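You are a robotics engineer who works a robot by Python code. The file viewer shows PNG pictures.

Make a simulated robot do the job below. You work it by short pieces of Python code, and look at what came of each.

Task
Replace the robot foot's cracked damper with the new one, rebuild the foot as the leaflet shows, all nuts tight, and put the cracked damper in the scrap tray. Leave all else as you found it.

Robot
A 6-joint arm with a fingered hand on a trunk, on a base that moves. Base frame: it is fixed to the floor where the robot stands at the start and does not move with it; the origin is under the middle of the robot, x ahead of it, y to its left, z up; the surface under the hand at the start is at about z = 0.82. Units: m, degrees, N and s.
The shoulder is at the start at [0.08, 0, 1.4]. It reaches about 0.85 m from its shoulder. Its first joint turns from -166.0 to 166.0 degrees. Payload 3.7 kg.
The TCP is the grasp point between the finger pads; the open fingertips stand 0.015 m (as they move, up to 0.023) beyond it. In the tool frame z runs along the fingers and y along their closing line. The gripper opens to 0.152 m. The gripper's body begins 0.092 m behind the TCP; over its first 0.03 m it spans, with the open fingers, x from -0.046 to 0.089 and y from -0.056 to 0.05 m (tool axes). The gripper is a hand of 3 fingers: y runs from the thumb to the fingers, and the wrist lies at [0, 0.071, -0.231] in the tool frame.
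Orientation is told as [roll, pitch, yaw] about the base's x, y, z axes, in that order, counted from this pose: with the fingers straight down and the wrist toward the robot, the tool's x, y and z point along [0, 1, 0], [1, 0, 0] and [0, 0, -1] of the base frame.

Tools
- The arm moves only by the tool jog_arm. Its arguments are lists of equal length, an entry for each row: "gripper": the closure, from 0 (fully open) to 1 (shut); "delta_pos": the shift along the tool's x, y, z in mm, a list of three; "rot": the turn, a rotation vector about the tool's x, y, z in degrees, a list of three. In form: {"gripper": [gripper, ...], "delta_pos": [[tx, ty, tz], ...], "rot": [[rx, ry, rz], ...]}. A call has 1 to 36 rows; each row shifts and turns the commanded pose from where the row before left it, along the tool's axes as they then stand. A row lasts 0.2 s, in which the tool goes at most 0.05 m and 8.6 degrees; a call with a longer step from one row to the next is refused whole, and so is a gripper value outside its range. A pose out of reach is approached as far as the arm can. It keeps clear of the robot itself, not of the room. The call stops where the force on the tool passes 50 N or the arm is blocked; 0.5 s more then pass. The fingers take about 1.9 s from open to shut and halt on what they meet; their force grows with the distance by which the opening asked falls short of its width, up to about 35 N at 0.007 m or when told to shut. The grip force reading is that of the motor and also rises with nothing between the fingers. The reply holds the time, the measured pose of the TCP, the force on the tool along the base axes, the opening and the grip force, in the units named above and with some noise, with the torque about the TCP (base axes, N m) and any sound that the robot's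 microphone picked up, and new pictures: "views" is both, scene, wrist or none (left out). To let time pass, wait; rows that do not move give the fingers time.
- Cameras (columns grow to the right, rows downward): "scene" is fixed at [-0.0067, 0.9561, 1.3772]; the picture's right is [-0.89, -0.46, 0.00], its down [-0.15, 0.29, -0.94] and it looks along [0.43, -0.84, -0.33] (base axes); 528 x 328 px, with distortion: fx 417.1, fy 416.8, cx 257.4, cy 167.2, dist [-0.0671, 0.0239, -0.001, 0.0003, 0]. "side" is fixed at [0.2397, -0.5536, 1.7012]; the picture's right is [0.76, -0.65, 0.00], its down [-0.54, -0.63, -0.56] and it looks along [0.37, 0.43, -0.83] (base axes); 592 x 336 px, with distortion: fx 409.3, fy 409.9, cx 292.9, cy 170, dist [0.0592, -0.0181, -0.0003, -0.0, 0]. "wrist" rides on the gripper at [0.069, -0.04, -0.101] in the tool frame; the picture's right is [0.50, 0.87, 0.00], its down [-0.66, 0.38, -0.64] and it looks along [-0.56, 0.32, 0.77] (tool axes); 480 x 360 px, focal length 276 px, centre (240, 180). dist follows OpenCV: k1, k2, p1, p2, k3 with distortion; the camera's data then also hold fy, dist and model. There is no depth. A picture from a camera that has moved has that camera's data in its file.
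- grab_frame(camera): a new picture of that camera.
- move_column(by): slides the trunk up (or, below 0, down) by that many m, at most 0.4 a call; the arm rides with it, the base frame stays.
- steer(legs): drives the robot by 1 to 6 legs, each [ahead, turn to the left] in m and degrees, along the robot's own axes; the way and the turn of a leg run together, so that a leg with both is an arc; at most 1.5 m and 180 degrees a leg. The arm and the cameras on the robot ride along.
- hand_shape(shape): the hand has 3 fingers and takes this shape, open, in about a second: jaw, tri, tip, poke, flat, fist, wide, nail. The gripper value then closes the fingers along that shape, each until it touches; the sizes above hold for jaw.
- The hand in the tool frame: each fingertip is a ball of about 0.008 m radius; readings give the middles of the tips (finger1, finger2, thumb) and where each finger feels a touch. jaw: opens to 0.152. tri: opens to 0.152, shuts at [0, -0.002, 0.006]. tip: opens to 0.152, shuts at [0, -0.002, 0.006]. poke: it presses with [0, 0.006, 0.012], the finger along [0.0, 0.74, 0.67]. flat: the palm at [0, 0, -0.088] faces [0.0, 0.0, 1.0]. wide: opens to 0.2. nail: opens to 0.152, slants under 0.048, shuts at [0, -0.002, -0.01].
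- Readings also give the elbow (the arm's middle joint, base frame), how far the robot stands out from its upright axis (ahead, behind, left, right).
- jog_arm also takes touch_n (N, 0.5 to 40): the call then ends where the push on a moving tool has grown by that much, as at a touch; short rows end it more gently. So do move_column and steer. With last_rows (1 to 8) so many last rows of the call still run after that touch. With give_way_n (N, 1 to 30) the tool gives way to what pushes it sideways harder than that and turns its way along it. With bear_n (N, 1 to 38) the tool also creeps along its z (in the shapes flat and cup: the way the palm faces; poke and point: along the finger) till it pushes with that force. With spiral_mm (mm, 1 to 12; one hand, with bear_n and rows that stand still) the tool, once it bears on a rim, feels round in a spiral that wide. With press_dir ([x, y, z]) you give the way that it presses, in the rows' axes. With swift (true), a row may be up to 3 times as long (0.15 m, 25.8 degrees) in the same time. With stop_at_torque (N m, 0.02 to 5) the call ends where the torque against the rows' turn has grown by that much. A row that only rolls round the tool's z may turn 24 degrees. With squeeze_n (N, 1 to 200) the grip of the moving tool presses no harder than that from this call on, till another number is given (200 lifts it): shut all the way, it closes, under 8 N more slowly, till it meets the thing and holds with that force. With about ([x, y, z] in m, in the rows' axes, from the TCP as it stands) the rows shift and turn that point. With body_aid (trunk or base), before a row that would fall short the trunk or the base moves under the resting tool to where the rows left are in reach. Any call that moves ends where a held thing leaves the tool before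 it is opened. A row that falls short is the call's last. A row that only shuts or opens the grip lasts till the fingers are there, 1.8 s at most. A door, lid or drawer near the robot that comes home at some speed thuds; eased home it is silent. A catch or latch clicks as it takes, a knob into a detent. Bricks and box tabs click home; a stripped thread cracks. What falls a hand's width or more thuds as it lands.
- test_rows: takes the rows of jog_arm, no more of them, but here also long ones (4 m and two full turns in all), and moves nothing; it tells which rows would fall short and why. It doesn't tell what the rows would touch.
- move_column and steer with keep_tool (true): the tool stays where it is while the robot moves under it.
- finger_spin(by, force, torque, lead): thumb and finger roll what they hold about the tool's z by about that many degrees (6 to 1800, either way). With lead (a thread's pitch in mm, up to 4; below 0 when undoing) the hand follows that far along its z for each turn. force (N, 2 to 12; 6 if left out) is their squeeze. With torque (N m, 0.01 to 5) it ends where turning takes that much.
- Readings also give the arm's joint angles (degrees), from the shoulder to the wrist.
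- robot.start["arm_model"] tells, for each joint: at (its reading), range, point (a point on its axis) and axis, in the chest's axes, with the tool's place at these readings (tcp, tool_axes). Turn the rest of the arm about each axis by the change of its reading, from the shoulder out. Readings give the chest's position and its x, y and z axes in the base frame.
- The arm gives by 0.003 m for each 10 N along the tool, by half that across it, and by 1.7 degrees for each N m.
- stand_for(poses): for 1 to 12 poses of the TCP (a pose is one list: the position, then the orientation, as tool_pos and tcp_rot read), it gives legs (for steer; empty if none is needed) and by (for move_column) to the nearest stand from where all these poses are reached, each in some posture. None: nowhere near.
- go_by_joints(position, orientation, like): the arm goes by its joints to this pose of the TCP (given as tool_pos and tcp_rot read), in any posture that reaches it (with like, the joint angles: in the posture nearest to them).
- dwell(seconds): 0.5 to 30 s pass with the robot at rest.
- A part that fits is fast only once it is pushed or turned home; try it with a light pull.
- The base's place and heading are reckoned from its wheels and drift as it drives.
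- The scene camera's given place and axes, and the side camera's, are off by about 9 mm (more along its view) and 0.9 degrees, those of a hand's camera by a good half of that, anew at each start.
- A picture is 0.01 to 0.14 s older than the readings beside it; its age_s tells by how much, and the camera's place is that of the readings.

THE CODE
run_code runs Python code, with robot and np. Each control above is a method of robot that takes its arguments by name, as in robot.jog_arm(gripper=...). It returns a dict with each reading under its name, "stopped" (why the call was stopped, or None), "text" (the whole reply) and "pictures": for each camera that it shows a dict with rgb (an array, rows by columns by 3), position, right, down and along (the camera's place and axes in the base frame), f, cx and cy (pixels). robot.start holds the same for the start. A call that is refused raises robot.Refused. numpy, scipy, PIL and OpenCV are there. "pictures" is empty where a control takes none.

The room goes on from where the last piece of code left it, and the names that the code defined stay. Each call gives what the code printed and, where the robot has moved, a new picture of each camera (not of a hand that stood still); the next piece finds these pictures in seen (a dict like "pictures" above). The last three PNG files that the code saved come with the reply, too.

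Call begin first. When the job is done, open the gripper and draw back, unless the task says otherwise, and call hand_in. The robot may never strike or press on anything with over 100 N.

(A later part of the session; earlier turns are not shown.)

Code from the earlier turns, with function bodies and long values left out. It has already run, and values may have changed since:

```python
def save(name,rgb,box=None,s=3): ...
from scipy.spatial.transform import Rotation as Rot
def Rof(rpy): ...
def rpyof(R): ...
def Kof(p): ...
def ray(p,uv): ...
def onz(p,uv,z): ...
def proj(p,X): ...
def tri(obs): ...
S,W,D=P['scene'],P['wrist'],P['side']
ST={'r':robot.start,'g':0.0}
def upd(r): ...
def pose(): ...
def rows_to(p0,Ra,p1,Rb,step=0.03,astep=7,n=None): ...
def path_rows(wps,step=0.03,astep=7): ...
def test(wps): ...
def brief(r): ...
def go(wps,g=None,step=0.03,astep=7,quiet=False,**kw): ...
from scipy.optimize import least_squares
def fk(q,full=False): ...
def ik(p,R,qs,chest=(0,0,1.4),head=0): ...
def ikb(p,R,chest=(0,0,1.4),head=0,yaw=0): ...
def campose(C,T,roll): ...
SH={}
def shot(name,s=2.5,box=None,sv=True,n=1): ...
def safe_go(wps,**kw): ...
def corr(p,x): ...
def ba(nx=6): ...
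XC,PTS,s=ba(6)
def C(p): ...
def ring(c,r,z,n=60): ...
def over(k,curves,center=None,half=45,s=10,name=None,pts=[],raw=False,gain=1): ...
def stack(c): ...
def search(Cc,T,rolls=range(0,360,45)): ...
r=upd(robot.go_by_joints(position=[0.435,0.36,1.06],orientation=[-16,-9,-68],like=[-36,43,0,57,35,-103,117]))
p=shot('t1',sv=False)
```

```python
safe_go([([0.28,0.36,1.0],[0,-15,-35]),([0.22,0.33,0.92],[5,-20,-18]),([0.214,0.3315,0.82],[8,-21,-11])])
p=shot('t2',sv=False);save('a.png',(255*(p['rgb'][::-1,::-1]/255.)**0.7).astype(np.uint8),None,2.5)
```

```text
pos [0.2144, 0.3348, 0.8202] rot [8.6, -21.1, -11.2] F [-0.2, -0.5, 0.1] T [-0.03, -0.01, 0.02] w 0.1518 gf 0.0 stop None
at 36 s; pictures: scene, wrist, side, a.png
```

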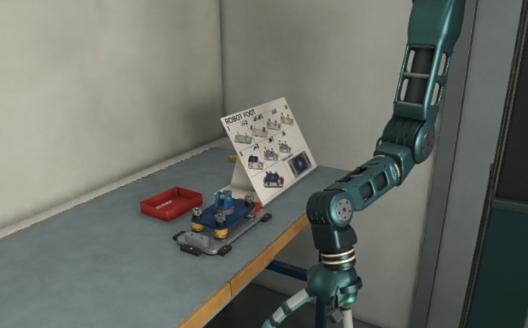

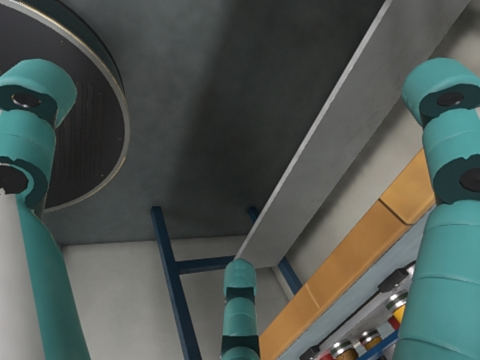

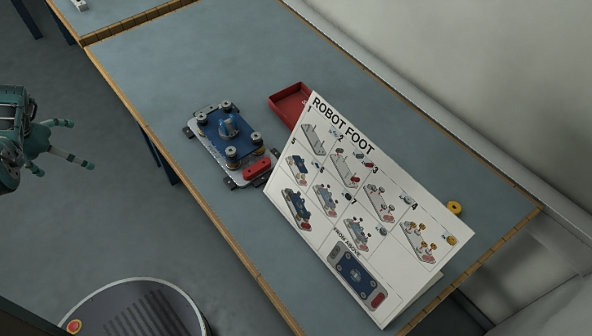

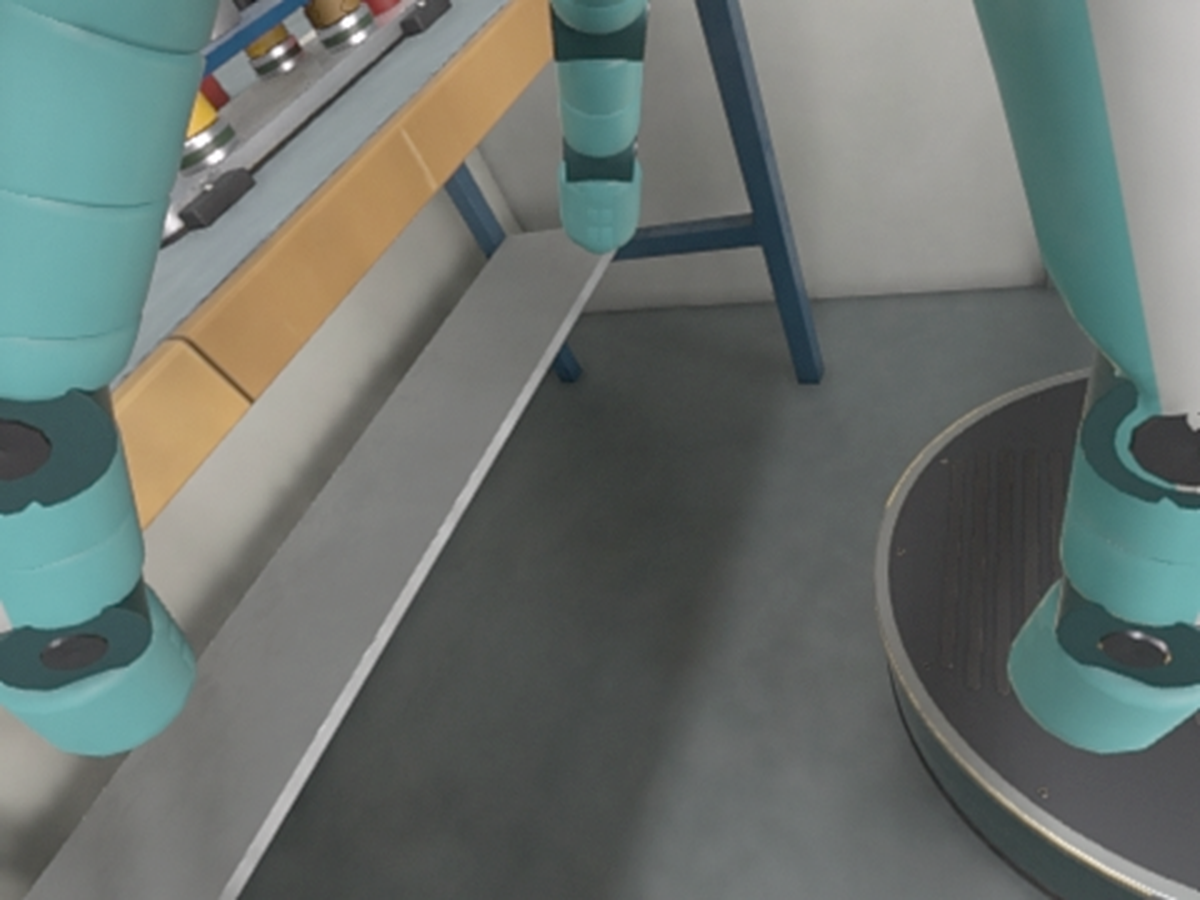

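```python
q=C('t2');U=lambda x,y:((1200-x)/2.5,(900-y)/2.5)
for xy in [(798,383),(822,383),(560,380),(580,378),(600,312),(1040,287)]: print('floor',xy,onz(q,U(*xy),0))
yl=onz(q,U(810,383),0)[1]
def ony(p,uv,y):
    o,v=ray(p,uv);return o+v*(y-o[1])/v[1]
for xy in [(755,215),(760,245),(615,258)]: print('rail',ony(q,U(*xy),yl))
zs=ony(q,U(615,250),yl)[2]
for xy in [(608,255),(400,600),(225,895)]: print('shelf',onz(q,U(*xy),zs))
for z in (0.25,0.3,0.35):print(z,[onz(q,U(*xy),z)[:2] for xy in [(880,570),(930,440),(940,760),(1080,372)]])
for xy in [(175,337),(400,128),(500,20)]: print('edge',onz(q,U(*xy),0.82))
safe_go([([0.22,0.33,0.95],[5,-20,-18]),([0.33,0.36,1.05],[0,-15,-35]),([0.5,0.3,1.15],[0,-25,-35])])
search([0.70,0.16,1.2],[0.84,-0.44,0.83],rolls=(200,210,225))
```

```text
floor (798, 383) [ 0.4808 -0.4882  0.    ]
floor (822, 383) [ 0.4376 -0.4861 -0.    ]
floor (560, 380) [ 1.0198 -0.5244  0.    ]
floor (580, 378) [ 0.9679 -0.5278  0.    ]
floor (600, 312) [ 1.003  -0.7522  0.    ]
floor (1040, 287) [ 0.1059 -0.6974  0.    ]
rail [ 0.4746 -0.4871  0.3556]
rail [ 0.4795 -0.4871  0.3032]
rail [ 0.7279 -0.4871  0.3179]
shelf [ 0.7305 -0.4756  0.3332]
shelf [0.771  0.1794 0.3332]
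shelf [0.7873 0.4987 0.3332]
0.25 [array([0.2586, 0.0281]), array([ 0.2242, -0.1445]), array([0.1933, 0.2024]), array([ 0.0818, -0.243 ])]
0.3 [array([0.2501, 0.0569]), array([ 0.2183, -0.1026]), array([0.1898, 0.2179]), array([ 0.0868, -0.1936])]
0.35 [array([0.2416, 0.0857]), array([ 0.2125, -0.0606]), array([0.1863, 0.2334]), array([ 0.0918, -0.1441])]
edge [0.423  0.2842 0.82  ]
edge [0.4005 0.1404 0.82  ]
edge [0.4017 0.0213 0.82  ]
would fall short: row 4, 5, 6, 7 (row 4: joint 5 at its end (1 is at the shoulder); short by 0.038 m and 5.0 degrees; no clear posture reaches the last pose from here; it does with the tool turned by [4.0, -28.0, 9.0] degrees about the base axes; with body_aid the robot looks for a place from which the rows are in reach)
fingertips at the last pose, as now bent (base frame): [[0.576, 0.337, 1.162], [0.492, 0.217, 1.162], [0.44, 0.342, 1.109]]
Traceback (most recent call last):
  File "code19", line 12, in <module>
    safe_go([([0.22,0.33,0.95],[5,-20,-18]),([0.33,0.36,1.05],[0,-15,-35]),([0.5,0.3,1.15],[0,-25,-35])])
    ~~~~~~~^^^^^^^^^^^^^^^^^^^^^^^^^^^^^^^^^^^^^^^^^^^^^^^^^^^^^^^^^^^^^^^^^^^^^^^^^^^^^^^^^^^^^^^^^^^^^^
  File "code9", line 5, in safe_go
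    print(tx);raise RuntimeError('short')
              ^^^^^^^^^^^^^^^^^^^^^^^^^^^
RuntimeError: short
at 36 s; pictures: scene, wrist, side
```

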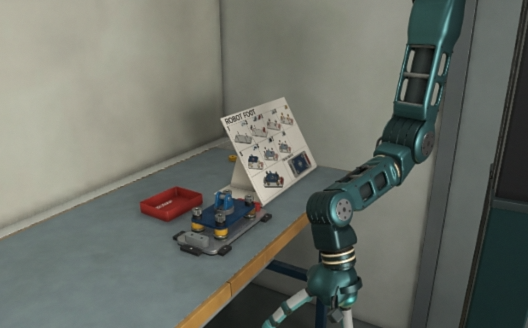

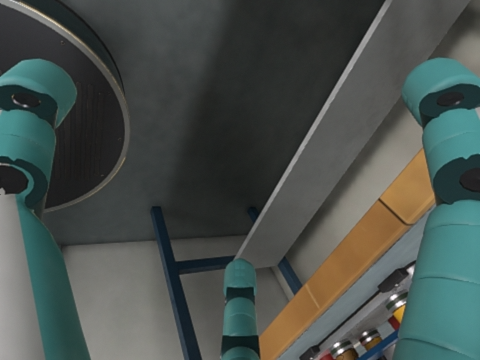

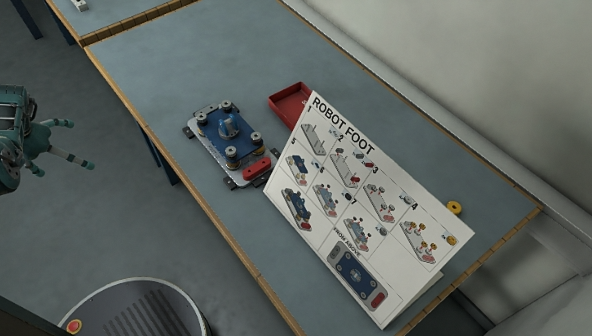

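```python
safe_go([([0.22,0.33,0.92],[5,-20,-18]),([0.28,0.36,1.0],[0,-15,-35]),([0.435,0.36,1.06],[-16,-9,-68])])
q,e=ikb([0.42,0.33,1.12],Rof([0,0,180]),(0,0,1.475),0,130);print(q,e)
r=upd(robot.go_by_joints(position=[0.42,0.33,1.12],orientation=[0,0,179],like=q.tolist()));brief(r);print(r['joint angles'],r['chest position'])
# recalibrate the fixed cameras on the measured points
def fitcam(p,obs):
    def res(x):
        q=corr(p,x);return np.r_[np.concatenate([proj(q,X)[0]-uv for X,uv in obs]),x[:3]/0.009*.7,x[3:]/0.015*.7]
    s=least_squares(res,np.zeros(6),x_scale=0.001);print(s.x,s.fun.round(1));return s.x
P=robot.start['pictures']
save('a.png',P['side']['rgb'],(170,80,300,200),8)
save('b.png',P['side']['rgb'],(410,170,530,260),8)
```

```text
pos [0.4362, 0.3595, 1.061] rot [-16.4, -9.4, -67.8] F [-0.7, 0.0, -0.9] T [-0.01, 0.01, -0.02] w 0.1518 gf 0.1 stop None
[ -51.   31.    0.  100.  -31. -102. -144.] 0.0
pos [0.4203, 0.3301, 1.1204] rot [0.2, 0.1, 178.9] F [0.3, -0.9, 0.0] T [-0.02, -0.01, 0.03] w 0.1518 gf 0.0 stop None
[-51.0, 31.7, 0.0, 100.4, -31.4, -102.7, -143.2] [-0.0008, 0.001, 1.4733]
at 45 s; pictures: scene, wrist, side, a.png, b.png
```

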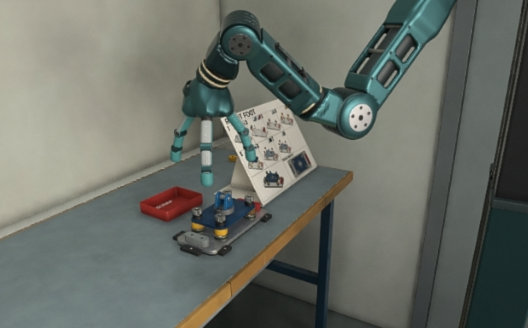

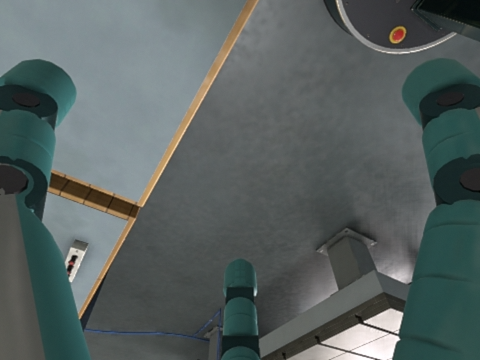

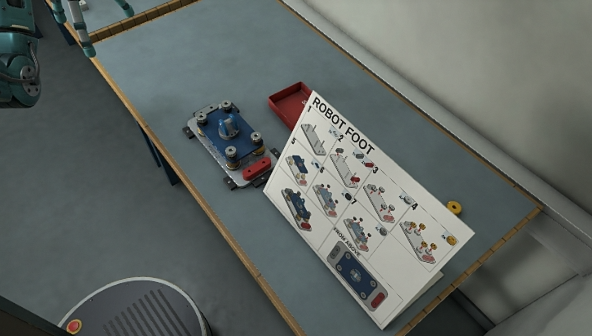

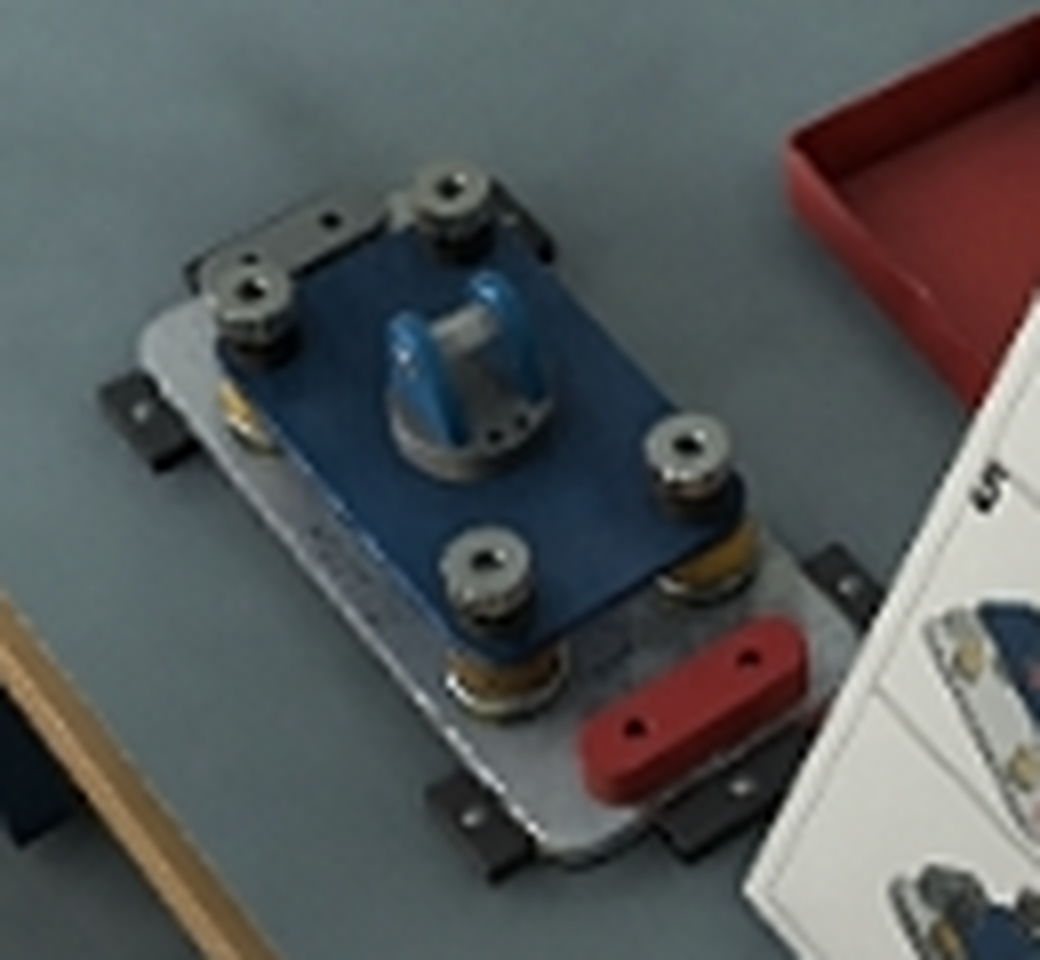

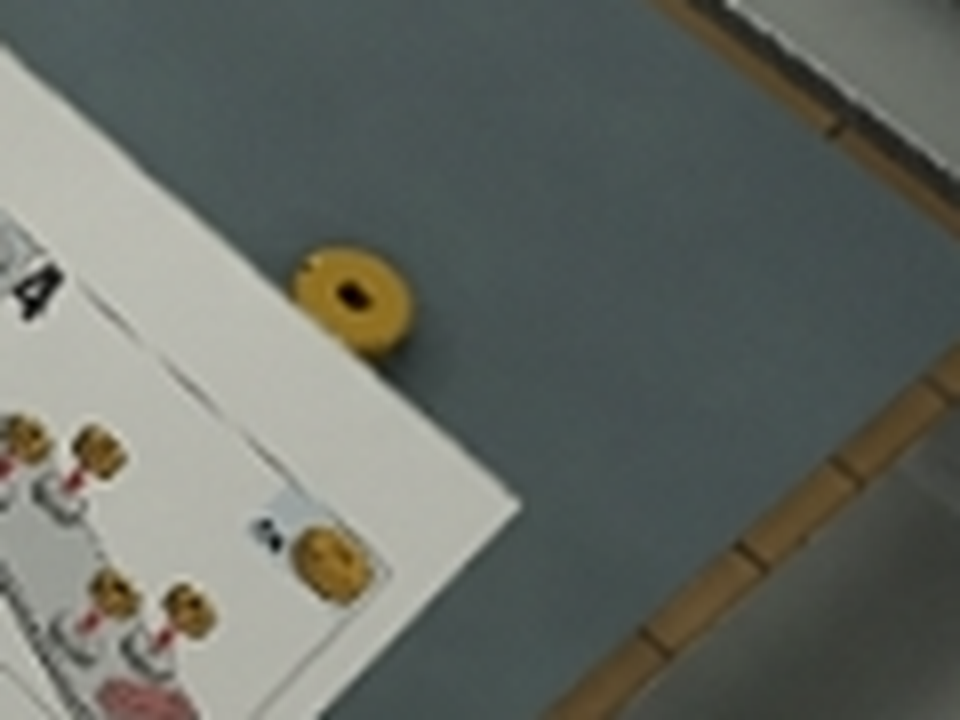

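```python
u=lambda x,y:np.array([170+x/8,80+y/8])
XD=fitcam(D,[(PTS['NL'],u(251,290)),(PTS['FL'],u(451,187)),(PTS['NR'],u(486,560)),(PTS['FR'],u(687,444)),(PTS['cNL'],u(143,412)),(PTS['cNR'],u(470,818)),(PTS['cFR'],u(848,587)),(PTS['gF'],u(331,220))])
u=lambda x,y:np.array([120+x/5,80+y/5])
XS=fitcam(S,[(PTS['NL'],u(502,680)),(PTS['FL'],u(386,650)),(PTS['NR'],u(646,585)),(PTS['cNL'],u(525,842)),(PTS['cNR'],u(735,682)),(PTS['gN'],u(409,790))])
Dc,Sc=corr(D,XD),corr(S,XS)
NEW=onz(Dc,(410+353/8,170+296/8),0.839);print('new',NEW, tri([(Dc,(410+353/8,170+296/8)),(C('s0'),(70+565/4,70+1115/4)),(Sc,(232.5,156))]))
LTL=tri([(Sc,(220.5,118)),(Dc,(313,90))]);LTR=tri([(Sc,(284.5,97)),(Dc,(475.2,233))]);print(LTL,LTR)
LTL,LTR=LTL[0],LTR[0]
def segd(a,b,c,d):
    t=np.linspace(0,1,40)[:,None];A=a+t*(b-a);B=c+t*(d-c)
    return np.linalg.norm(A[:,None]-B[None],axis=2).min()
def armpts(q,chest,head):
    a,b,pts=fk(np.array(q,float),True);Rz=Rot.from_euler('z',head,degrees=True).as_matrix()
    return (Rz@np.vstack([pts,a]).T).T+chest
def clear(q,chest,head):
    w=armpts(q,np.array(chest),head)
    return [round(segd(w[i],w[j],LTL,LTR),3) for i,j in ((1,3),(3,5),(5,6),(6,7))]
for bx,by,hd in ((0.34,-0.17,0),(0.37,-0.17,0),(0.37,-0.17,-20),(0.36,-0.19,-20)):
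  for yaw in (75,90,105,120):
    q,e=ik([NEW[0],NEW[1],0.832],Rof([0,0,yaw]),[30+hd,40,0,30,-40,-60,-90],(bx,by,1.478),hd)
    print(bx,by,hd,yaw,q,e,clear(q,(bx,by,1.478),hd))
```

```text
[ 0.0082  0.0078 -0.0149  0.0066 -0.0002 -0.0008] [-0.2 -0.1 -0.4 -0.2 -0.1  0.5  0.4  0.4 -0.6 -0.6  0.4  0.4  0.5 -0.1
 -0.  -0.2  0.6  0.6 -1.2  0.3 -0.  -0. ]
[-0.0004 -0.0003 -0.0003 -0.0054 -0.008   0.0048] [-0.1  0.1 -0.4 -0.5  0.1  0.1  0.3 -0.1 -0.2  0.3  0.2  0.1 -0.  -0.
 -0.  -0.3 -0.4  0.2]
new [ 0.8525 -0.4506  0.839 ] (array([ 0.855 , -0.4505,  0.835 ]), [0.0005, 0.0048, 0.005])
(array([ 0.6853, -0.1147,  1.0859]), [0.0006, 0.0006]) (array([ 0.6598, -0.5375,  1.0868]), [0.0024, 0.0024])
0.34 -0.17 0 75 [ 26.  43.   0.  14. -50. -52. -70.] 29.6 [np.float64(0.168), np.float64(0.106), np.float64(0.162), np.float64(0.172)]
0.34 -0.17 0 90 [ 27.  42.   0.  14. -53. -44. -81.] 20.8 [np.float64(0.164), np.float64(0.096), np.float64(0.153), np.float64(0.174)]
0.34 -0.17 0 105 [ 28.  42.   0.  14. -53. -35. -93.] 12.8 [np.float64(0.164), np.float64(0.094), np.float64(0.15), np.float64(0.18)]
0.34 -0.17 0 120 [  29.   41.    0.   14.  -48.  -26. -110.] 6.4 [np.float64(0.161), np.float64(0.085), np.float64(0.141), np.float64(0.182)]
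0.37 -0.17 0 75 [ 27.  42.   0.  14. -50. -54. -72.] 15.0 [np.float64(0.162), np.float64(0.117), np.float64(0.183), np.float64(0.19)]
0.37 -0.17 0 90 [ 28.  41.   0.  14. -52. -45. -83.] 6.1 [np.float64(0.157), np.float64(0.108), np.float64(0.174), np.float64(0.193)]
0.37 -0.17 0 105 [  29.   36.    0.   24.  -46.  -40. -103.] 0.0 [np.float64(0.139), np.float64(0.087), np.float64(0.166), np.float64(0.194)]
0.37 -0.17 0 120 [  31.   30.    0.   35.  -34.  -34. -128.] 0.0 [np.float64(0.126), np.float64(0.061), np.float64(0.147), np.float64(0.187)]
0.37 -0.17 -20 75 [  4.  42.   0.  14. -49. -56. -70.] 11.1 [np.float64(0.162), np.float64(0.119), np.float64(0.189), np.float64(0.195)]
0.37 -0.17 -20 90 [  4.  41.   0.  14. -51. -48. -81.] 2.0 [np.float64(0.157), np.float64(0.112), np.float64(0.183), np.float64(0.201)]
0.37 -0.17 -20 105 [   5.   32.    0.   33.  -44.  -45. -104.] 0.0 [np.float64(0.127), np.float64(0.077), np.float64(0.169), np.float64(0.198)]
0.37 -0.17 -20 120 [   7.   27.    0.   41.  -34.  -38. -126.] 0.0 [np.float64(0.122), np.float64(0.054), np.float64(0.149), np.float64(0.19)]
0.36 -0.19 -20 75 [  1.  42.   0.  14. -48. -58. -68.] 11.9 [np.float64(0.162), np.float64(0.117), np.float64(0.188), np.float64(0.194)]
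0.36 -0.19 -20 90 [  1.  41.   0.  14. -51. -50. -79.] 2.7 [np.float64(0.157), np.float64(0.11), np.float64(0.182), np.float64(0.199)]
0.36 -0.19 -20 105 [   2.   32.    0.   32.  -44.  -47. -101.] 0.0 [np.float64(0.129), np.float64(0.074), np.float64(0.167), np.float64(0.196)]
0.36 -0.19 -20 120 [   4.   27.    0.   41.  -36.  -40. -122.] 0.0 [np.float64(0.125), np.float64(0.053), np.float64(0.148), np.float64(0.189)]
at 45 s; pictures: none, as the robot has not moved
```

```python
def grip(g,n=1,**kw):
    ST['g']=g
    return upd(robot.jog_arm(gripper=[g]*n,delta_pos=[[0,0,0]]*n,rot=[[0,0,0]]*n,**kw))
TAB={}
for sh in ('nail','tip'):
    r=upd(robot.hand_shape(shape=sh));TAB[sh]=[]
    for g in (0.3,0.5,0.6,0.7,0.75,0.8,0.85,0.9):
        r=grip(g,3);print(sh,g,r['width'],r['fingertips'],r['grasp_force']);TAB[sh].append((g,r['width'],r['fingertips']))
        if g==0.8: shot(sh,2)
```

```text
nail 0.3 0.1039 [[0.0529, 0.0303, 0.0062], [-0.0529, 0.0298, 0.0063], [-0.0002, -0.0611, 0.0059]] 0.1
nail 0.5 0.076 [[0.0397, 0.0226, 0.0058], [-0.0396, 0.0232, 0.0059], [0.0009, -0.0453, 0.006]] 0.1
nail 0.6 0.0585 [[0.0333, 0.0189, -0.0013], [-0.0331, 0.0194, -0.0005], [0.0005, -0.039, -0.0007]] 0.1
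nail 0.7 0.0436 [[0.027, 0.0147, -0.01], [-0.0255, 0.0147, -0.0109], [-0.0002, -0.0309, -0.0086]] 0.1
nail 0.75 0.0361 [[0.023, 0.0131, -0.0096], [-0.0231, 0.0124, -0.0099], [0.0, -0.0271, -0.01]] 0.1
nail 0.8 0.029 [[0.0195, 0.0112, -0.0098], [-0.0205, 0.0129, -0.0095], [0.0, -0.0226, -0.0094]] 0.0
nail 0.85 0.0221 [[0.0171, 0.0098, -0.0103], [-0.0161, 0.0106, -0.01], [0.0003, -0.0201, -0.0098]] 0.0
nail 0.9 0.0146 [[0.0134, 0.0067, -0.0097], [-0.0137, 0.0086, -0.0098], [0.0005, -0.0158, -0.0098]] 0.1
tip 0.3 0.1067 [[0.0535, 0.0313, 0.0058], [-0.0535, 0.031, 0.0057], [-0.0004, -0.0617, 0.006]] 0.0
tip 0.5 0.0753 [[0.0389, 0.023, 0.0065], [-0.0384, 0.0231, 0.0061], [0.0007, -0.0464, 0.0063]] 0.0
tip 0.6 0.0598 [[0.0336, 0.0185, 0.0061], [-0.0327, 0.0188, 0.0057], [0.0006, -0.0379, 0.0059]] 0.1
tip 0.7 0.0466 [[0.0267, 0.0166, 0.0062], [-0.0271, 0.0146, 0.0059], [0.0, -0.0307, 0.0052]] 0.0
tip 0.75 0.0381 [[0.0231, 0.0133, 0.0061], [-0.0237, 0.0129, 0.0062], [0.0001, -0.027, 0.0054]] 0.1
tip 0.8 0.0299 [[0.0199, 0.012, 0.0059], [-0.0193, 0.0115, 0.0059], [-0.0003, -0.0239, 0.0061]] 0.1
tip 0.85 0.0215 [[0.0167, 0.01, 0.0058], [-0.0158, 0.0088, 0.0057], [-0.0006, -0.0194, 0.0061]] 0.1
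tip 0.9 0.0158 [[0.0129, 0.0083, 0.0057], [-0.0126, 0.0076, 0.0069], [0.0004, -0.0162, 0.0065]] 0.0
at 68 s; pictures: scene, wrist, side, nail.png, tip.png
```

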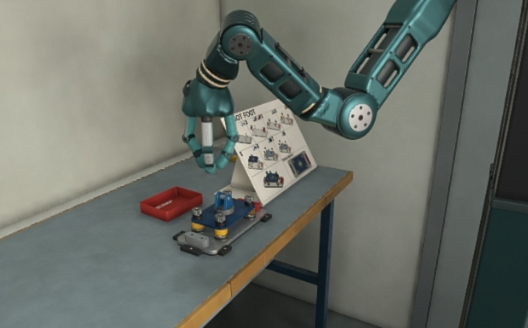

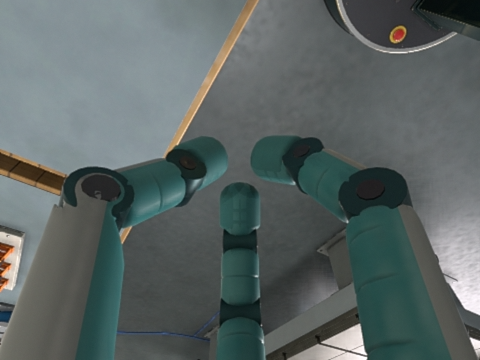

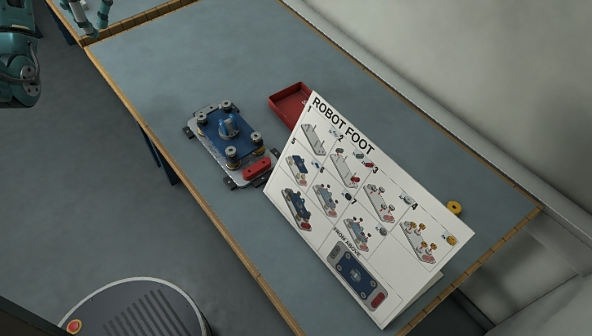

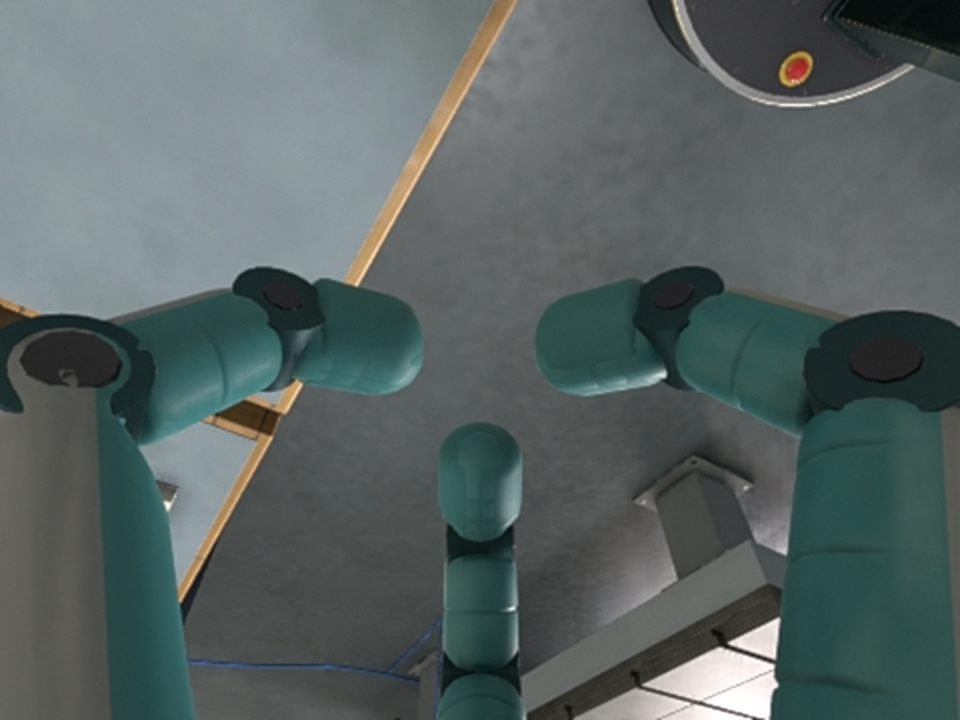

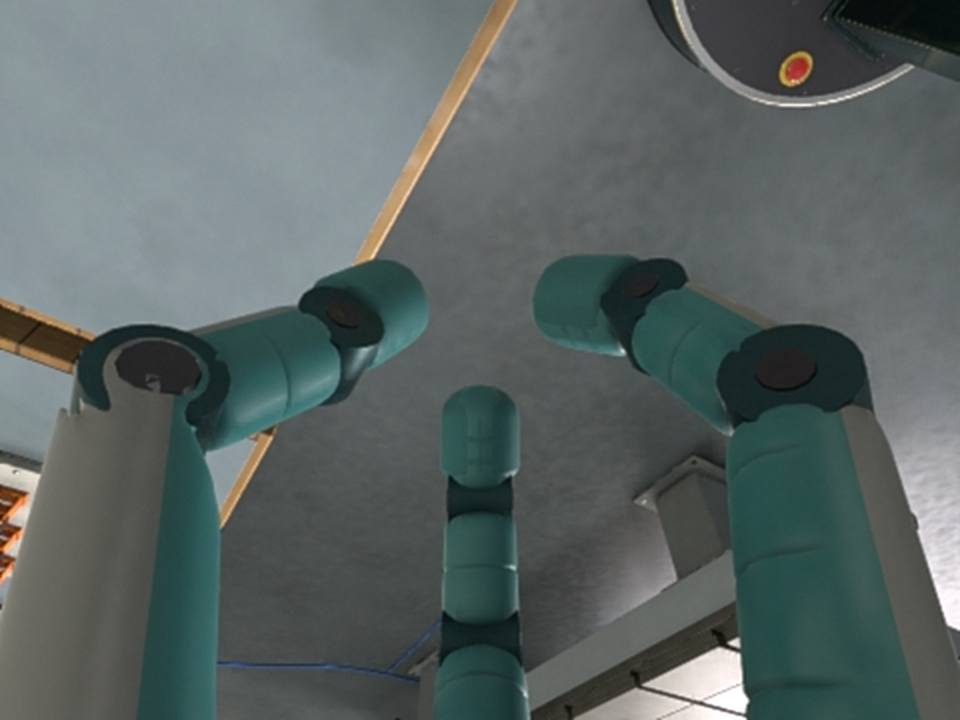

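```python
p=SH['tip'];tp,tR=p['tp'],p['tR']
def sph(c,r,q):
    v=c-q['position'];v/=np.linalg.norm(v);a=np.cross(v,[0,0,1]);a/=np.linalg.norm(a);b=np.cross(v,a);t=np.linspace(0,2*np.pi,50)[:,None]
    return c+r*(a*np.cos(t)+b*np.sin(t))
rr=0.0231
cs=[tp+tR@np.array([rr*np.cos(a),rr*np.sin(a),0.006]) for a in np.radians([30,150,270])]
over('tip',[sph(c,0.008,C('tip')) for c in cs],(240,180),70,7,'a.png')
grip(0.65)
safe_go([([0.30,0.42,1.14],[0,0,195]),([0.12,0.47,1.16],[0,0,215])]);print(ST['r']['joint angles'],ST['r']['elbow'],ST['r']['stands out'])
```

```text
pos [0.1194, 0.4696, 1.1617] rot [0.0, 0.1, -145.1] F [0.0, 0.0, 0.3] T [0.02, 0.0, 0.02] w 0.0539 gf 0.0 stop None
[-92.6, 36.3, 0.0, 102.2, -35.5, -110.1, -143.4] [0.0695, 0.2305, 1.2207] [0.268, 0.268, 0.522, 0.304]
at 72 s; pictures: scene, wrist, side, a.png
```

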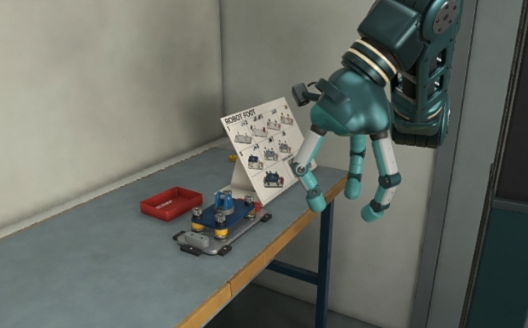

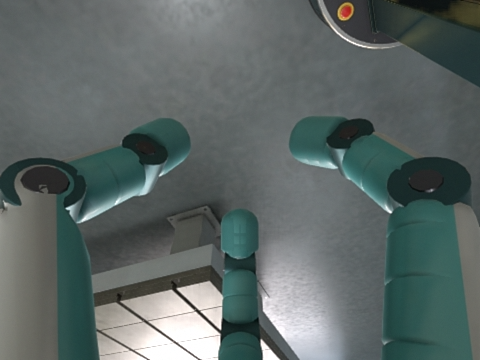

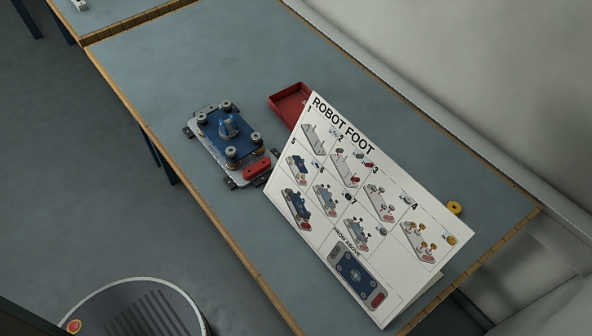

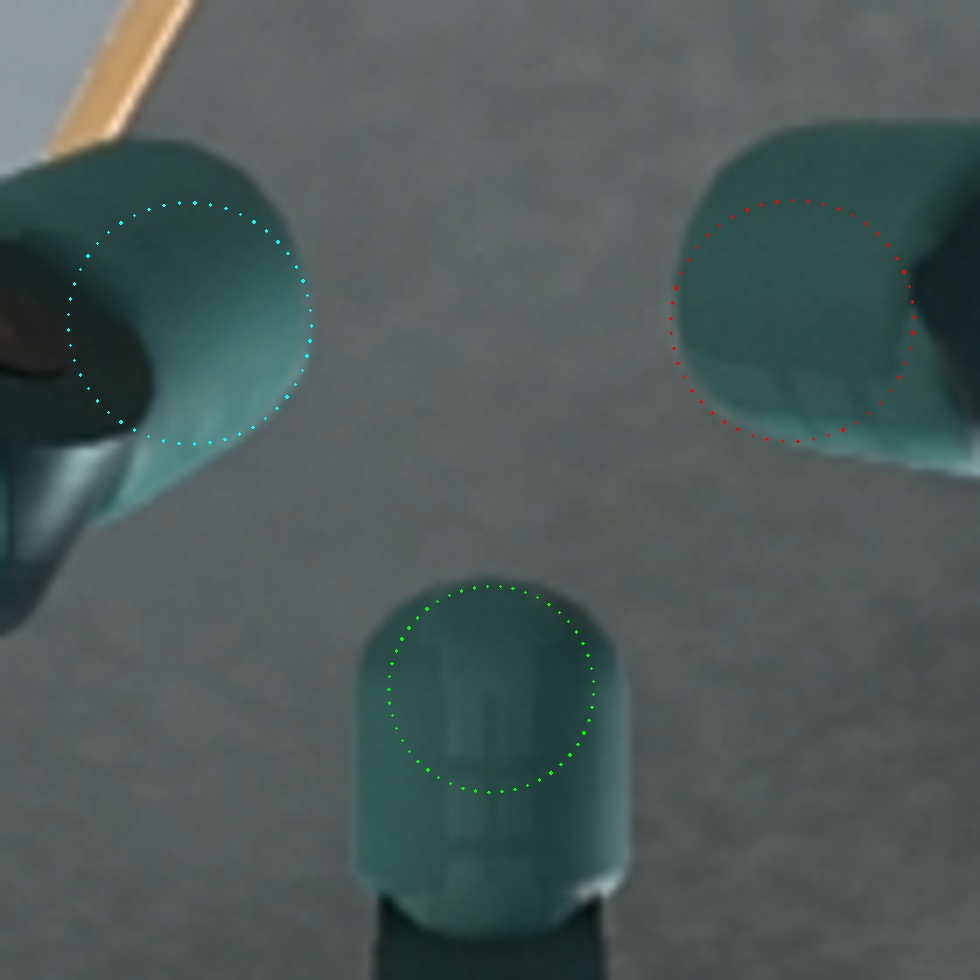

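```python
r=upd(robot.steer(legs=[[0,-24.7],[0.30,0]]));print(r['text'])
```

```text
time_s: 75.6
tool_pos: [0.5848, 0.2449, 1.1603]
tcp_rot: [-0.1, 0.0, -170.0]
force: [0.3, -0.1, 0.4]
ft_torque: [0.0, 0.01, 0.0]
width: 0.0539
grasp_force: 0.1
shape: tip
fingertips: [[0.0301, 0.0176, 0.0062], [-0.0295, 0.0173, 0.0051], [-0.0004, -0.0348, 0.0057]]
joint angles: [-92.5, 36.3, 0.0, 102.4, -35.4, -110.2, -143.4]
elbow: [0.439, 0.0478, 1.2158]
trunk travel left (down, up): [-0.833, 0.007]
robot x, y, heading: [0.2784, -0.1317, -24.7]
stands out: [0.268, 0.268, 0.522, 0.304]
chest position: [0.2799, -0.1323, 1.4726]
chest axes: [[0.9075, -0.4201, -0.0013], [0.4201, 0.9075, -0.0002], [0.0013, -0.0004, 1.0]]
at 76 s; pictures: scene, wrist, side
```

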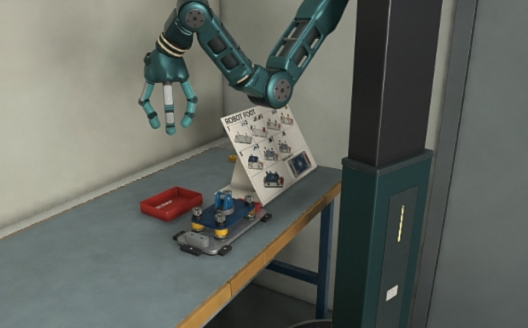

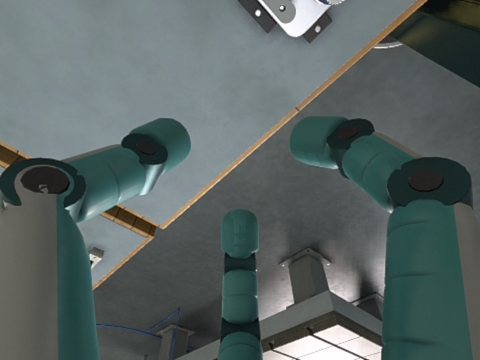

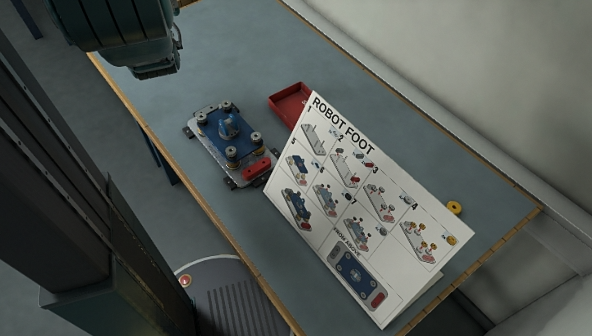

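```python
r=upd(robot.steer(legs=[[0.098,0],[0,10]]));print(r['text'])
```

```text
time_s: 77.9
tool_pos: [0.6053, 0.2499, 1.1613]
tcp_rot: [-0.1, 0.1, -160.1]
force: [-0.4, 0.4, -0.5]
ft_torque: [0.0, 0.05, -0.02]
width: 0.0539
grasp_force: 0.1
shape: tip
fingertips: [[0.0301, 0.0176, 0.0062], [-0.0295, 0.0173, 0.0051], [-0.0004, -0.0348, 0.0057]]
joint angles: [-92.5, 36.3, 0.0, 102.2, -35.4, -110.1, -143.4]
elbow: [0.4939, 0.0325, 1.2168]
trunk travel left (down, up): [-0.833, 0.007]
robot x, y, heading: [0.369, -0.1747, -15.0]
stands out: [0.268, 0.268, 0.522, 0.304]
chest position: [0.3694, -0.1732, 1.4734]
chest axes: [[0.9661, -0.2582, -0.0009], [0.2582, 0.9661, -0.0002], [0.0009, 0.0, 1.0]]
at 78 s; pictures: scene, wrist, side
```

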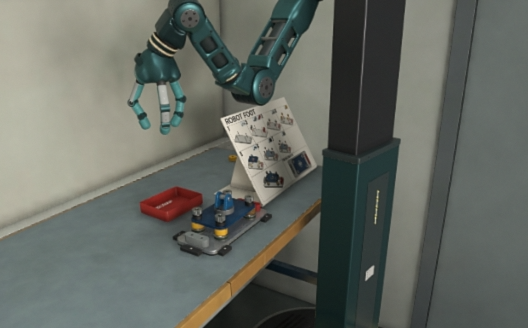

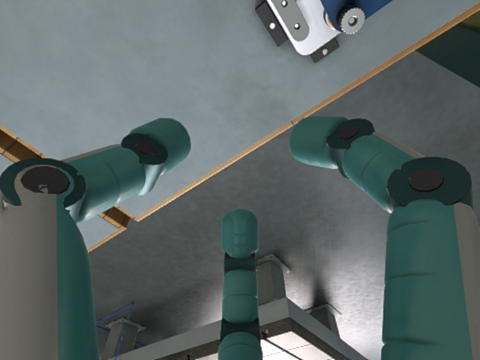

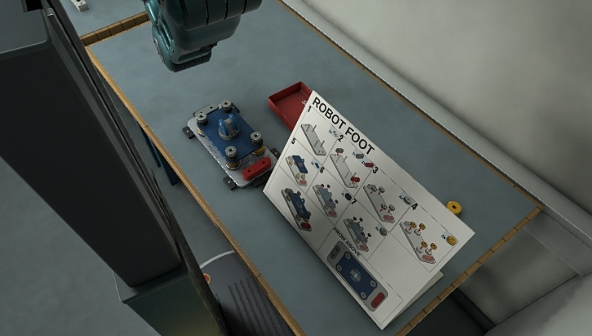

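```python
def sim(wps,n=4,q=None,p=None,R=None,show=True):
    chest=np.array(ST['r']['chest position']);head=ST['r']['robot x, y, heading'][2]
    if p is None: p,R=pose();q=ST['r']['joint angles']
    for P1,rp in wps:
        R1=rp if np.shape(rp)==(3,3) else Rof(rp)
        rv=Rot.from_matrix(R.T@R1).as_rotvec()
        for t in np.linspace(0,1,n+1)[1:]:
            pp=p+(np.array(P1)-p)*t;RR=R@Rot.from_rotvec(rv*t).as_matrix()
            qs=np.array(q,float);qs[3]=max(qs[3],20)
            q,e=ik(pp,RR,qs,chest,head)
            if show: print(pp.round(3),q,e,np.array(clear(q,chest,head)),armpts(q,chest,head)[3].round(2))
        p=np.array(P1,float);R=R1
W1=[([0.80,0.18,1.16],[0,0,180]),([0.92,-0.05,1.14],[0,0,140]),([0.91,-0.3,1.08],[0,0,110]),([0.8525,-0.45,0.97],[0,0,95]),([0.8525,-0.45,0.835],[0,0,100])]
sim(W1)
print(test(W1))
```

```text
[0.654 0.232 1.161] [ -86.   36.    0.  102.  -35. -109. -144.] 0.0 [0.251 0.251 0.425 0.354] [0.52 0.02 1.22]
[0.703 0.215 1.161] [ -80.   37.    0.  100.  -34. -108. -144.] 0.0 [0.236 0.236 0.41  0.337] [0.55 0.02 1.22]
[0.751 0.197 1.16 ] [ -74.   39.    0.   96.  -33. -106. -144.] 0.0 [0.224 0.224 0.402 0.328] [0.57 0.01 1.23]
[0.8  0.18 1.16] [ -68.   41.    0.   91.  -32. -103. -143.] 0.0 [0.214 0.214 0.395 0.323] [0.6  0.01 1.24]
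[0.83  0.122 1.155] [ -61.   39.    0.   95.  -34. -106. -141.] 0.0 [0.187 0.187 0.365 0.287] [ 0.61 -0.02  1.23]
[0.86  0.065 1.15 ] [ -54.   37.    0.   97.  -35. -107. -140.] 0.0 [0.162 0.162 0.338 0.257] [ 0.63 -0.05  1.22]
[0.89  0.008 1.145] [ -47.   37.    0.   96.  -36. -107. -137.] 0.0 [0.149 0.149 0.327 0.248] [ 0.64 -0.07  1.22]
[ 0.92 -0.05  1.14] [ -39.   38.    0.   92.  -37. -107. -134.] 0.0 [0.143 0.143 0.323 0.246] [ 0.66 -0.1   1.23]
[ 0.918 -0.112  1.125] [ -33.   34.    0.   96.  -38. -107. -134.] 0.0 [0.128 0.128 0.301 0.231] [ 0.66 -0.13  1.21]
[ 0.915 -0.175  1.11 ] [ -25.   32.    0.   97.  -37. -106. -133.] 0.0 [0.12  0.12  0.296 0.235] [ 0.65 -0.16  1.2 ]
[ 0.913 -0.238  1.095] [ -18.   30.    0.   96.  -37. -104. -132.] 0.0 [0.115 0.115 0.285 0.23 ] [ 0.65 -0.18  1.2 ]
[ 0.91 -0.3   1.08] [ -10.   30.    0.   93.  -36. -101. -129.] 0.0 [0.114 0.114 0.28  0.234] [ 0.65 -0.21  1.2 ]
[ 0.896 -0.338  1.052] [  -5.   28.    0.   91.  -36.  -97. -128.] 0.0 [0.111 0.111 0.26  0.222] [ 0.63 -0.23  1.19]
[ 0.881 -0.375  1.025] [  -0.   26.    0.   88.  -35.  -92. -126.] 0.0 [0.111 0.108 0.236 0.21 ] [ 0.62 -0.24  1.18]
[ 0.867 -0.412  0.998] [   5.   25.    0.   83.  -34.  -87. -124.] 0.0 [0.113 0.103 0.212 0.196] [ 0.61 -0.25  1.18]
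[ 0.852 -0.45   0.97 ] [  10.   25.    0.   77.  -34.  -81. -121.] 0.0 [0.116 0.098 0.191 0.183] [ 0.61 -0.27  1.18]
[ 0.852 -0.45   0.936] [  10.   25.    0.   70.  -35.  -75. -118.] 0.0 [0.116 0.089 0.185 0.183] [ 0.61 -0.27  1.18]
[ 0.852 -0.45   0.902] [  10.   25.    0.   62.  -36.  -68. -114.] 0.0 [0.116 0.077 0.176 0.18 ] [ 0.61 -0.27  1.18]
[ 0.852 -0.45   0.869] [  10.   27.    0.   51.  -38.  -60. -110.] 0.0 [0.116 0.071 0.171 0.185] [ 0.62 -0.27  1.19]
[ 0.852 -0.45   0.835] [  10.   32.    0.   35.  -43.  -50. -101.] 0.0 [0.122 0.078 0.175 0.198] [ 0.64 -0.28  1.2 ]
every row is in reach
fingertips at the last pose, as now bent (base frame): [[0.819, -0.437, 0.829], [0.879, -0.428, 0.829], [0.858, -0.484, 0.829]]
at 78 s; pictures: scene, wrist, side
```

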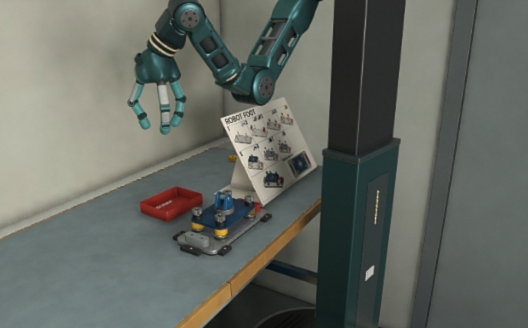

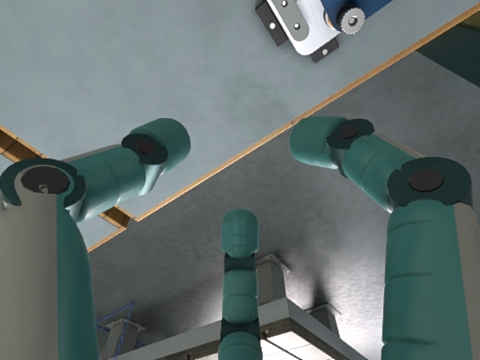

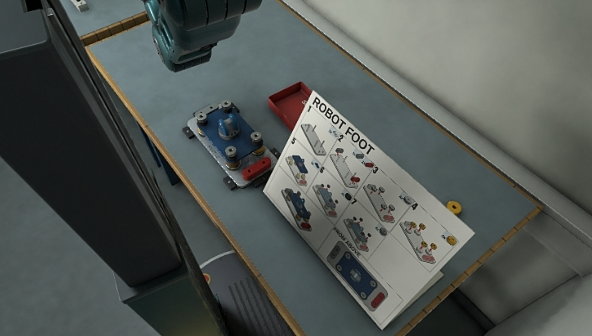

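```python
def clear(q,chest,head):
    w=armpts(q,np.array(chest),head)
    a=w[4]-(w[5]-w[4])/np.linalg.norm(w[5]-w[4])*0.05
    return [round(segd(i,j,LTL,LTR),3) for i,j in ((w[1],w[3]),(a,w[5]),(w[5],w[6]),(w[6],w[7]))]
chest=np.array(ST['r']['chest position']);head=ST['r']['robot x, y, heading'][2]
for z in (1.0,0.94,0.90,0.87,0.85,0.836):
    for yaw in (30,45,60,75,85,90,95):
        q,e=ik([0.8525,-0.45,z],Rof([0,0,yaw]),[10,30,0,50,-40,-70,-80],chest,head)
        if e<3:print(z,yaw,q,e,np.array(clear(q,chest,head)))
```

```text
1.0 30 [  10.   42.    0.   52.  -36. -115.  -65.] 2.5 [0.157 0.13  0.228 0.198]
1.0 45 [   9.   38.    0.   61.  -40. -110.  -80.] 0.0 [0.14  0.113 0.226 0.197]
1.0 60 [   9.   34.    0.   68.  -41. -103.  -93.] 0.0 [0.127 0.097 0.218 0.193]
1.0 75 [   9.   30.    0.   75.  -40.  -96. -106.] 0.0 [0.118 0.084 0.21  0.188]
1.0 85 [   9.   28.    0.   79.  -37.  -91. -115.] 0.0 [0.116 0.08  0.21  0.19 ]
1.0 90 [  10.   27.    0.   81.  -36.  -89. -120.] 0.0 [0.116 0.079 0.206 0.184]
1.0 95 [  10.   26.    0.   82.  -34.  -86. -124.] 0.0 [0.116 0.077 0.204 0.185]
0.94 30 [  10.   45.    0.   33.  -33. -102.  -55.] 0.0 [0.171 0.135 0.209 0.202]
0.94 45 [  9.  39.   0.  45. -37. -99. -70.] 0.0 [0.144 0.108 0.205 0.199]
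0.94 60 [  9.  34.   0.  54. -40. -93. -84.] 0.0 [0.127 0.088 0.197 0.193]
0.94 75 [  9.  30.   0.  62. -40. -86. -98.] 0.0 [0.118 0.076 0.194 0.19 ]
0.94 85 [   9.   27.    0.   67.  -38.  -81. -108.] 0.0 [0.116 0.068 0.189 0.186]
0.94 90 [  10.   26.    0.   69.  -37.  -78. -112.] 0.0 [0.116 0.066 0.186 0.184]
0.94 95 [  10.   25.    0.   71.  -35.  -76. -117.] 0.0 [0.116 0.065 0.185 0.183]
0.9 45 [  9.  47.   0.  19. -37. -84. -59.] 0.0 [0.182 0.138 0.204 0.204]
0.9 60 [  9.  37.   0.  40. -40. -84. -77.] 0.0 [0.137 0.093 0.196 0.196]
0.9 75 [  9.  32.   0.  50. -40. -78. -92.] 0.0 [0.122 0.075 0.193 0.193]
0.9 85 [   9.   29.    0.   56.  -39.  -73. -101.] 0.0 [0.117 0.066 0.191 0.192]
0.9 90 [  10.   27.    0.   58.  -38.  -71. -106.] 0.0 [0.116 0.058 0.181 0.182]
0.9 95 [  10.   26.    0.   60.  -37.  -68. -111.] 0.0 [0.116 0.056 0.179 0.183]
0.87 60 [  9.  46.   0.  14. -43. -71. -65.] 1.7 [0.176 0.125 0.199 0.199]
0.87 75 [  9.  35.   0.  36. -42. -71. -85.] 0.0 [0.13  0.077 0.192 0.193]
0.87 85 [  9.  31.   0.  44. -41. -67. -95.] 0.0 [0.12  0.062 0.187 0.191]
0.87 90 [  10.   30.    0.   47.  -40.  -64. -100.] 0.0 [0.119 0.06  0.184 0.19 ]
0.87 95 [  10.   28.    0.   50.  -39.  -62. -106.] 0.0 [0.117 0.053 0.176 0.186]
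0.85 75 [  9.  44.   0.  14. -47. -60. -73.] 0.5 [0.166 0.11  0.201 0.202]
0.85 85 [  9.  35.   0.  33. -44. -61. -89.] 0.0 [0.13  0.073 0.192 0.199]
0.85 90 [ 10.  33.   0.  37. -43. -59. -95.] 0.0 [0.125 0.065 0.184 0.195]
0.85 95 [  10.   31.    0.   41.  -42.  -57. -101.] 0.0 [0.12  0.058 0.179 0.194]
0.836 85 [  9.  42.   0.  14. -50. -52. -79.] 0.7 [0.157 0.096 0.19  0.203]
0.836 90 [ 10.  37.   0.  25. -47. -54. -89.] 0.0 [0.137 0.075 0.184 0.198]
0.836 95 [ 10.  34.   0.  31. -45. -52. -95.] 0.0 [0.127 0.063 0.179 0.198]
at 78 s; pictures: none, as the robot has not moved
```

```python
safe_go([([0.80,0.18,1.16],[0,0,180]),([0.92,-0.05,1.14],[0,0,140])],step=0.025)
shot('n0',sv=False)
safe_go([([0.91,-0.3,1.10],[0,0,105])],step=0.02)
print(ST['r']['joint angles'],ST['r']['chest position'],clear(ST['r']['joint angles'],ST['r']['chest position'],head))
```

```text
pos [0.9204, -0.0503, 1.1384] rot [0.1, -0.1, 139.9] F [0.8, -0.3, -0.3] T [-0.01, 0.0, 0.01] w 0.0539 gf 0.0 stop None
pos [0.9102, -0.3002, 1.1011] rot [-0.4, -0.1, 105.5] F [-0.2, 0.9, 0.7] T [0.02, 0.01, 0.02] w 0.0539 gf 0.0 stop None
[-10.0, 33.0, 0.0, 93.3, -38.4, -105.7, -127.9] [0.3676, -0.1728, 1.472] [np.float64(0.121), np.float64(0.114), np.float64(0.297), np.float64(0.236)]
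at 85 s; pictures: scene, wrist, side
```

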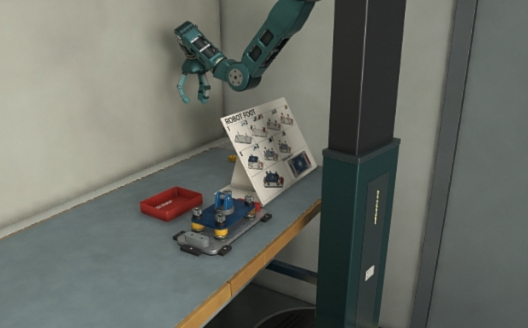

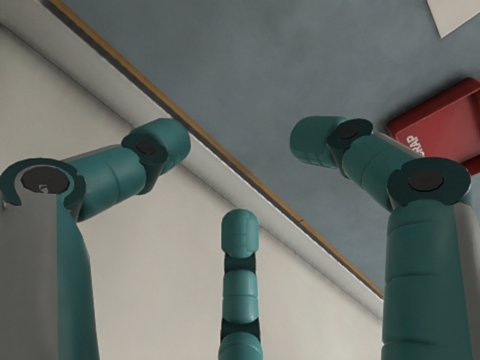

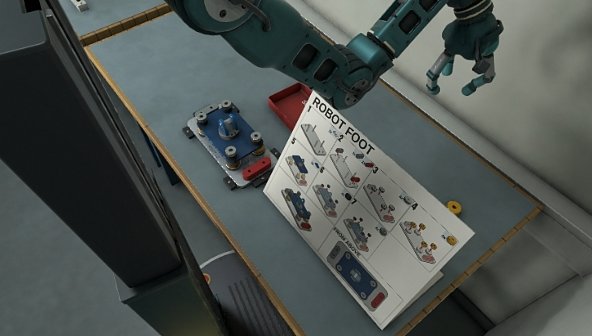

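```python
W2=[([0.8525,-0.45,1.02],[0,0,62]),([0.8525,-0.45,0.97],[0,0,62])]
sim(W2,2)
safe_go(W2,step=0.015);shot('n1',2,n=2)
safe_go([([0.8525,-0.45,0.91],[0,0,66])],step=0.01);shot('n2',2,n=2)
print(ST['r']['joint angles'],ST['r']['chest position'],clear(ST['r']['joint angles'],ST['r']['chest position'],head))
```

```text
[ 0.881 -0.375  1.061] [  -1.   32.    0.   86.  -41. -106. -114.] 0.0 [0.119 0.101 0.263 0.214] [ 0.65 -0.24  1.2 ]
[ 0.852 -0.45   1.02 ] [   9.   34.    0.   72.  -42. -105.  -98.] 0.0 [0.126 0.099 0.223 0.188] [ 0.65 -0.28  1.21]
[ 0.852 -0.45   0.995] [   9.   34.    0.   68.  -41. -102.  -94.] 0.0 [0.126 0.096 0.217 0.193] [ 0.65 -0.28  1.21]
[ 0.852 -0.45   0.97 ] [  9.  34.   0.  63. -40. -98. -91.] 0.0 [0.126 0.092 0.21  0.195] [ 0.65 -0.28  1.21]
pos [0.8506, -0.4492, 0.9705] rot [0.0, 0.1, 61.9] F [0.9, -0.4, -0.1] T [0.01, -0.01, 0.01] w 0.0539 gf 0.0 stop None
pos [0.8514, -0.4503, 0.9105] rot [0.3, 0.2, 65.8] F [-0.3, 0.6, 0.5] T [-0.01, 0.02, -0.01] w 0.0539 gf 0.0 stop None
[8.8, 34.9, 0.0, 46.9, -40.3, -84.3, -84.4] [0.3676, -0.1724, 1.472] [np.float64(0.129), np.float64(0.086), np.float64(0.197), np.float64(0.196)]
at 91 s; pictures: scene, wrist, side, n1.png, n2.png
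```

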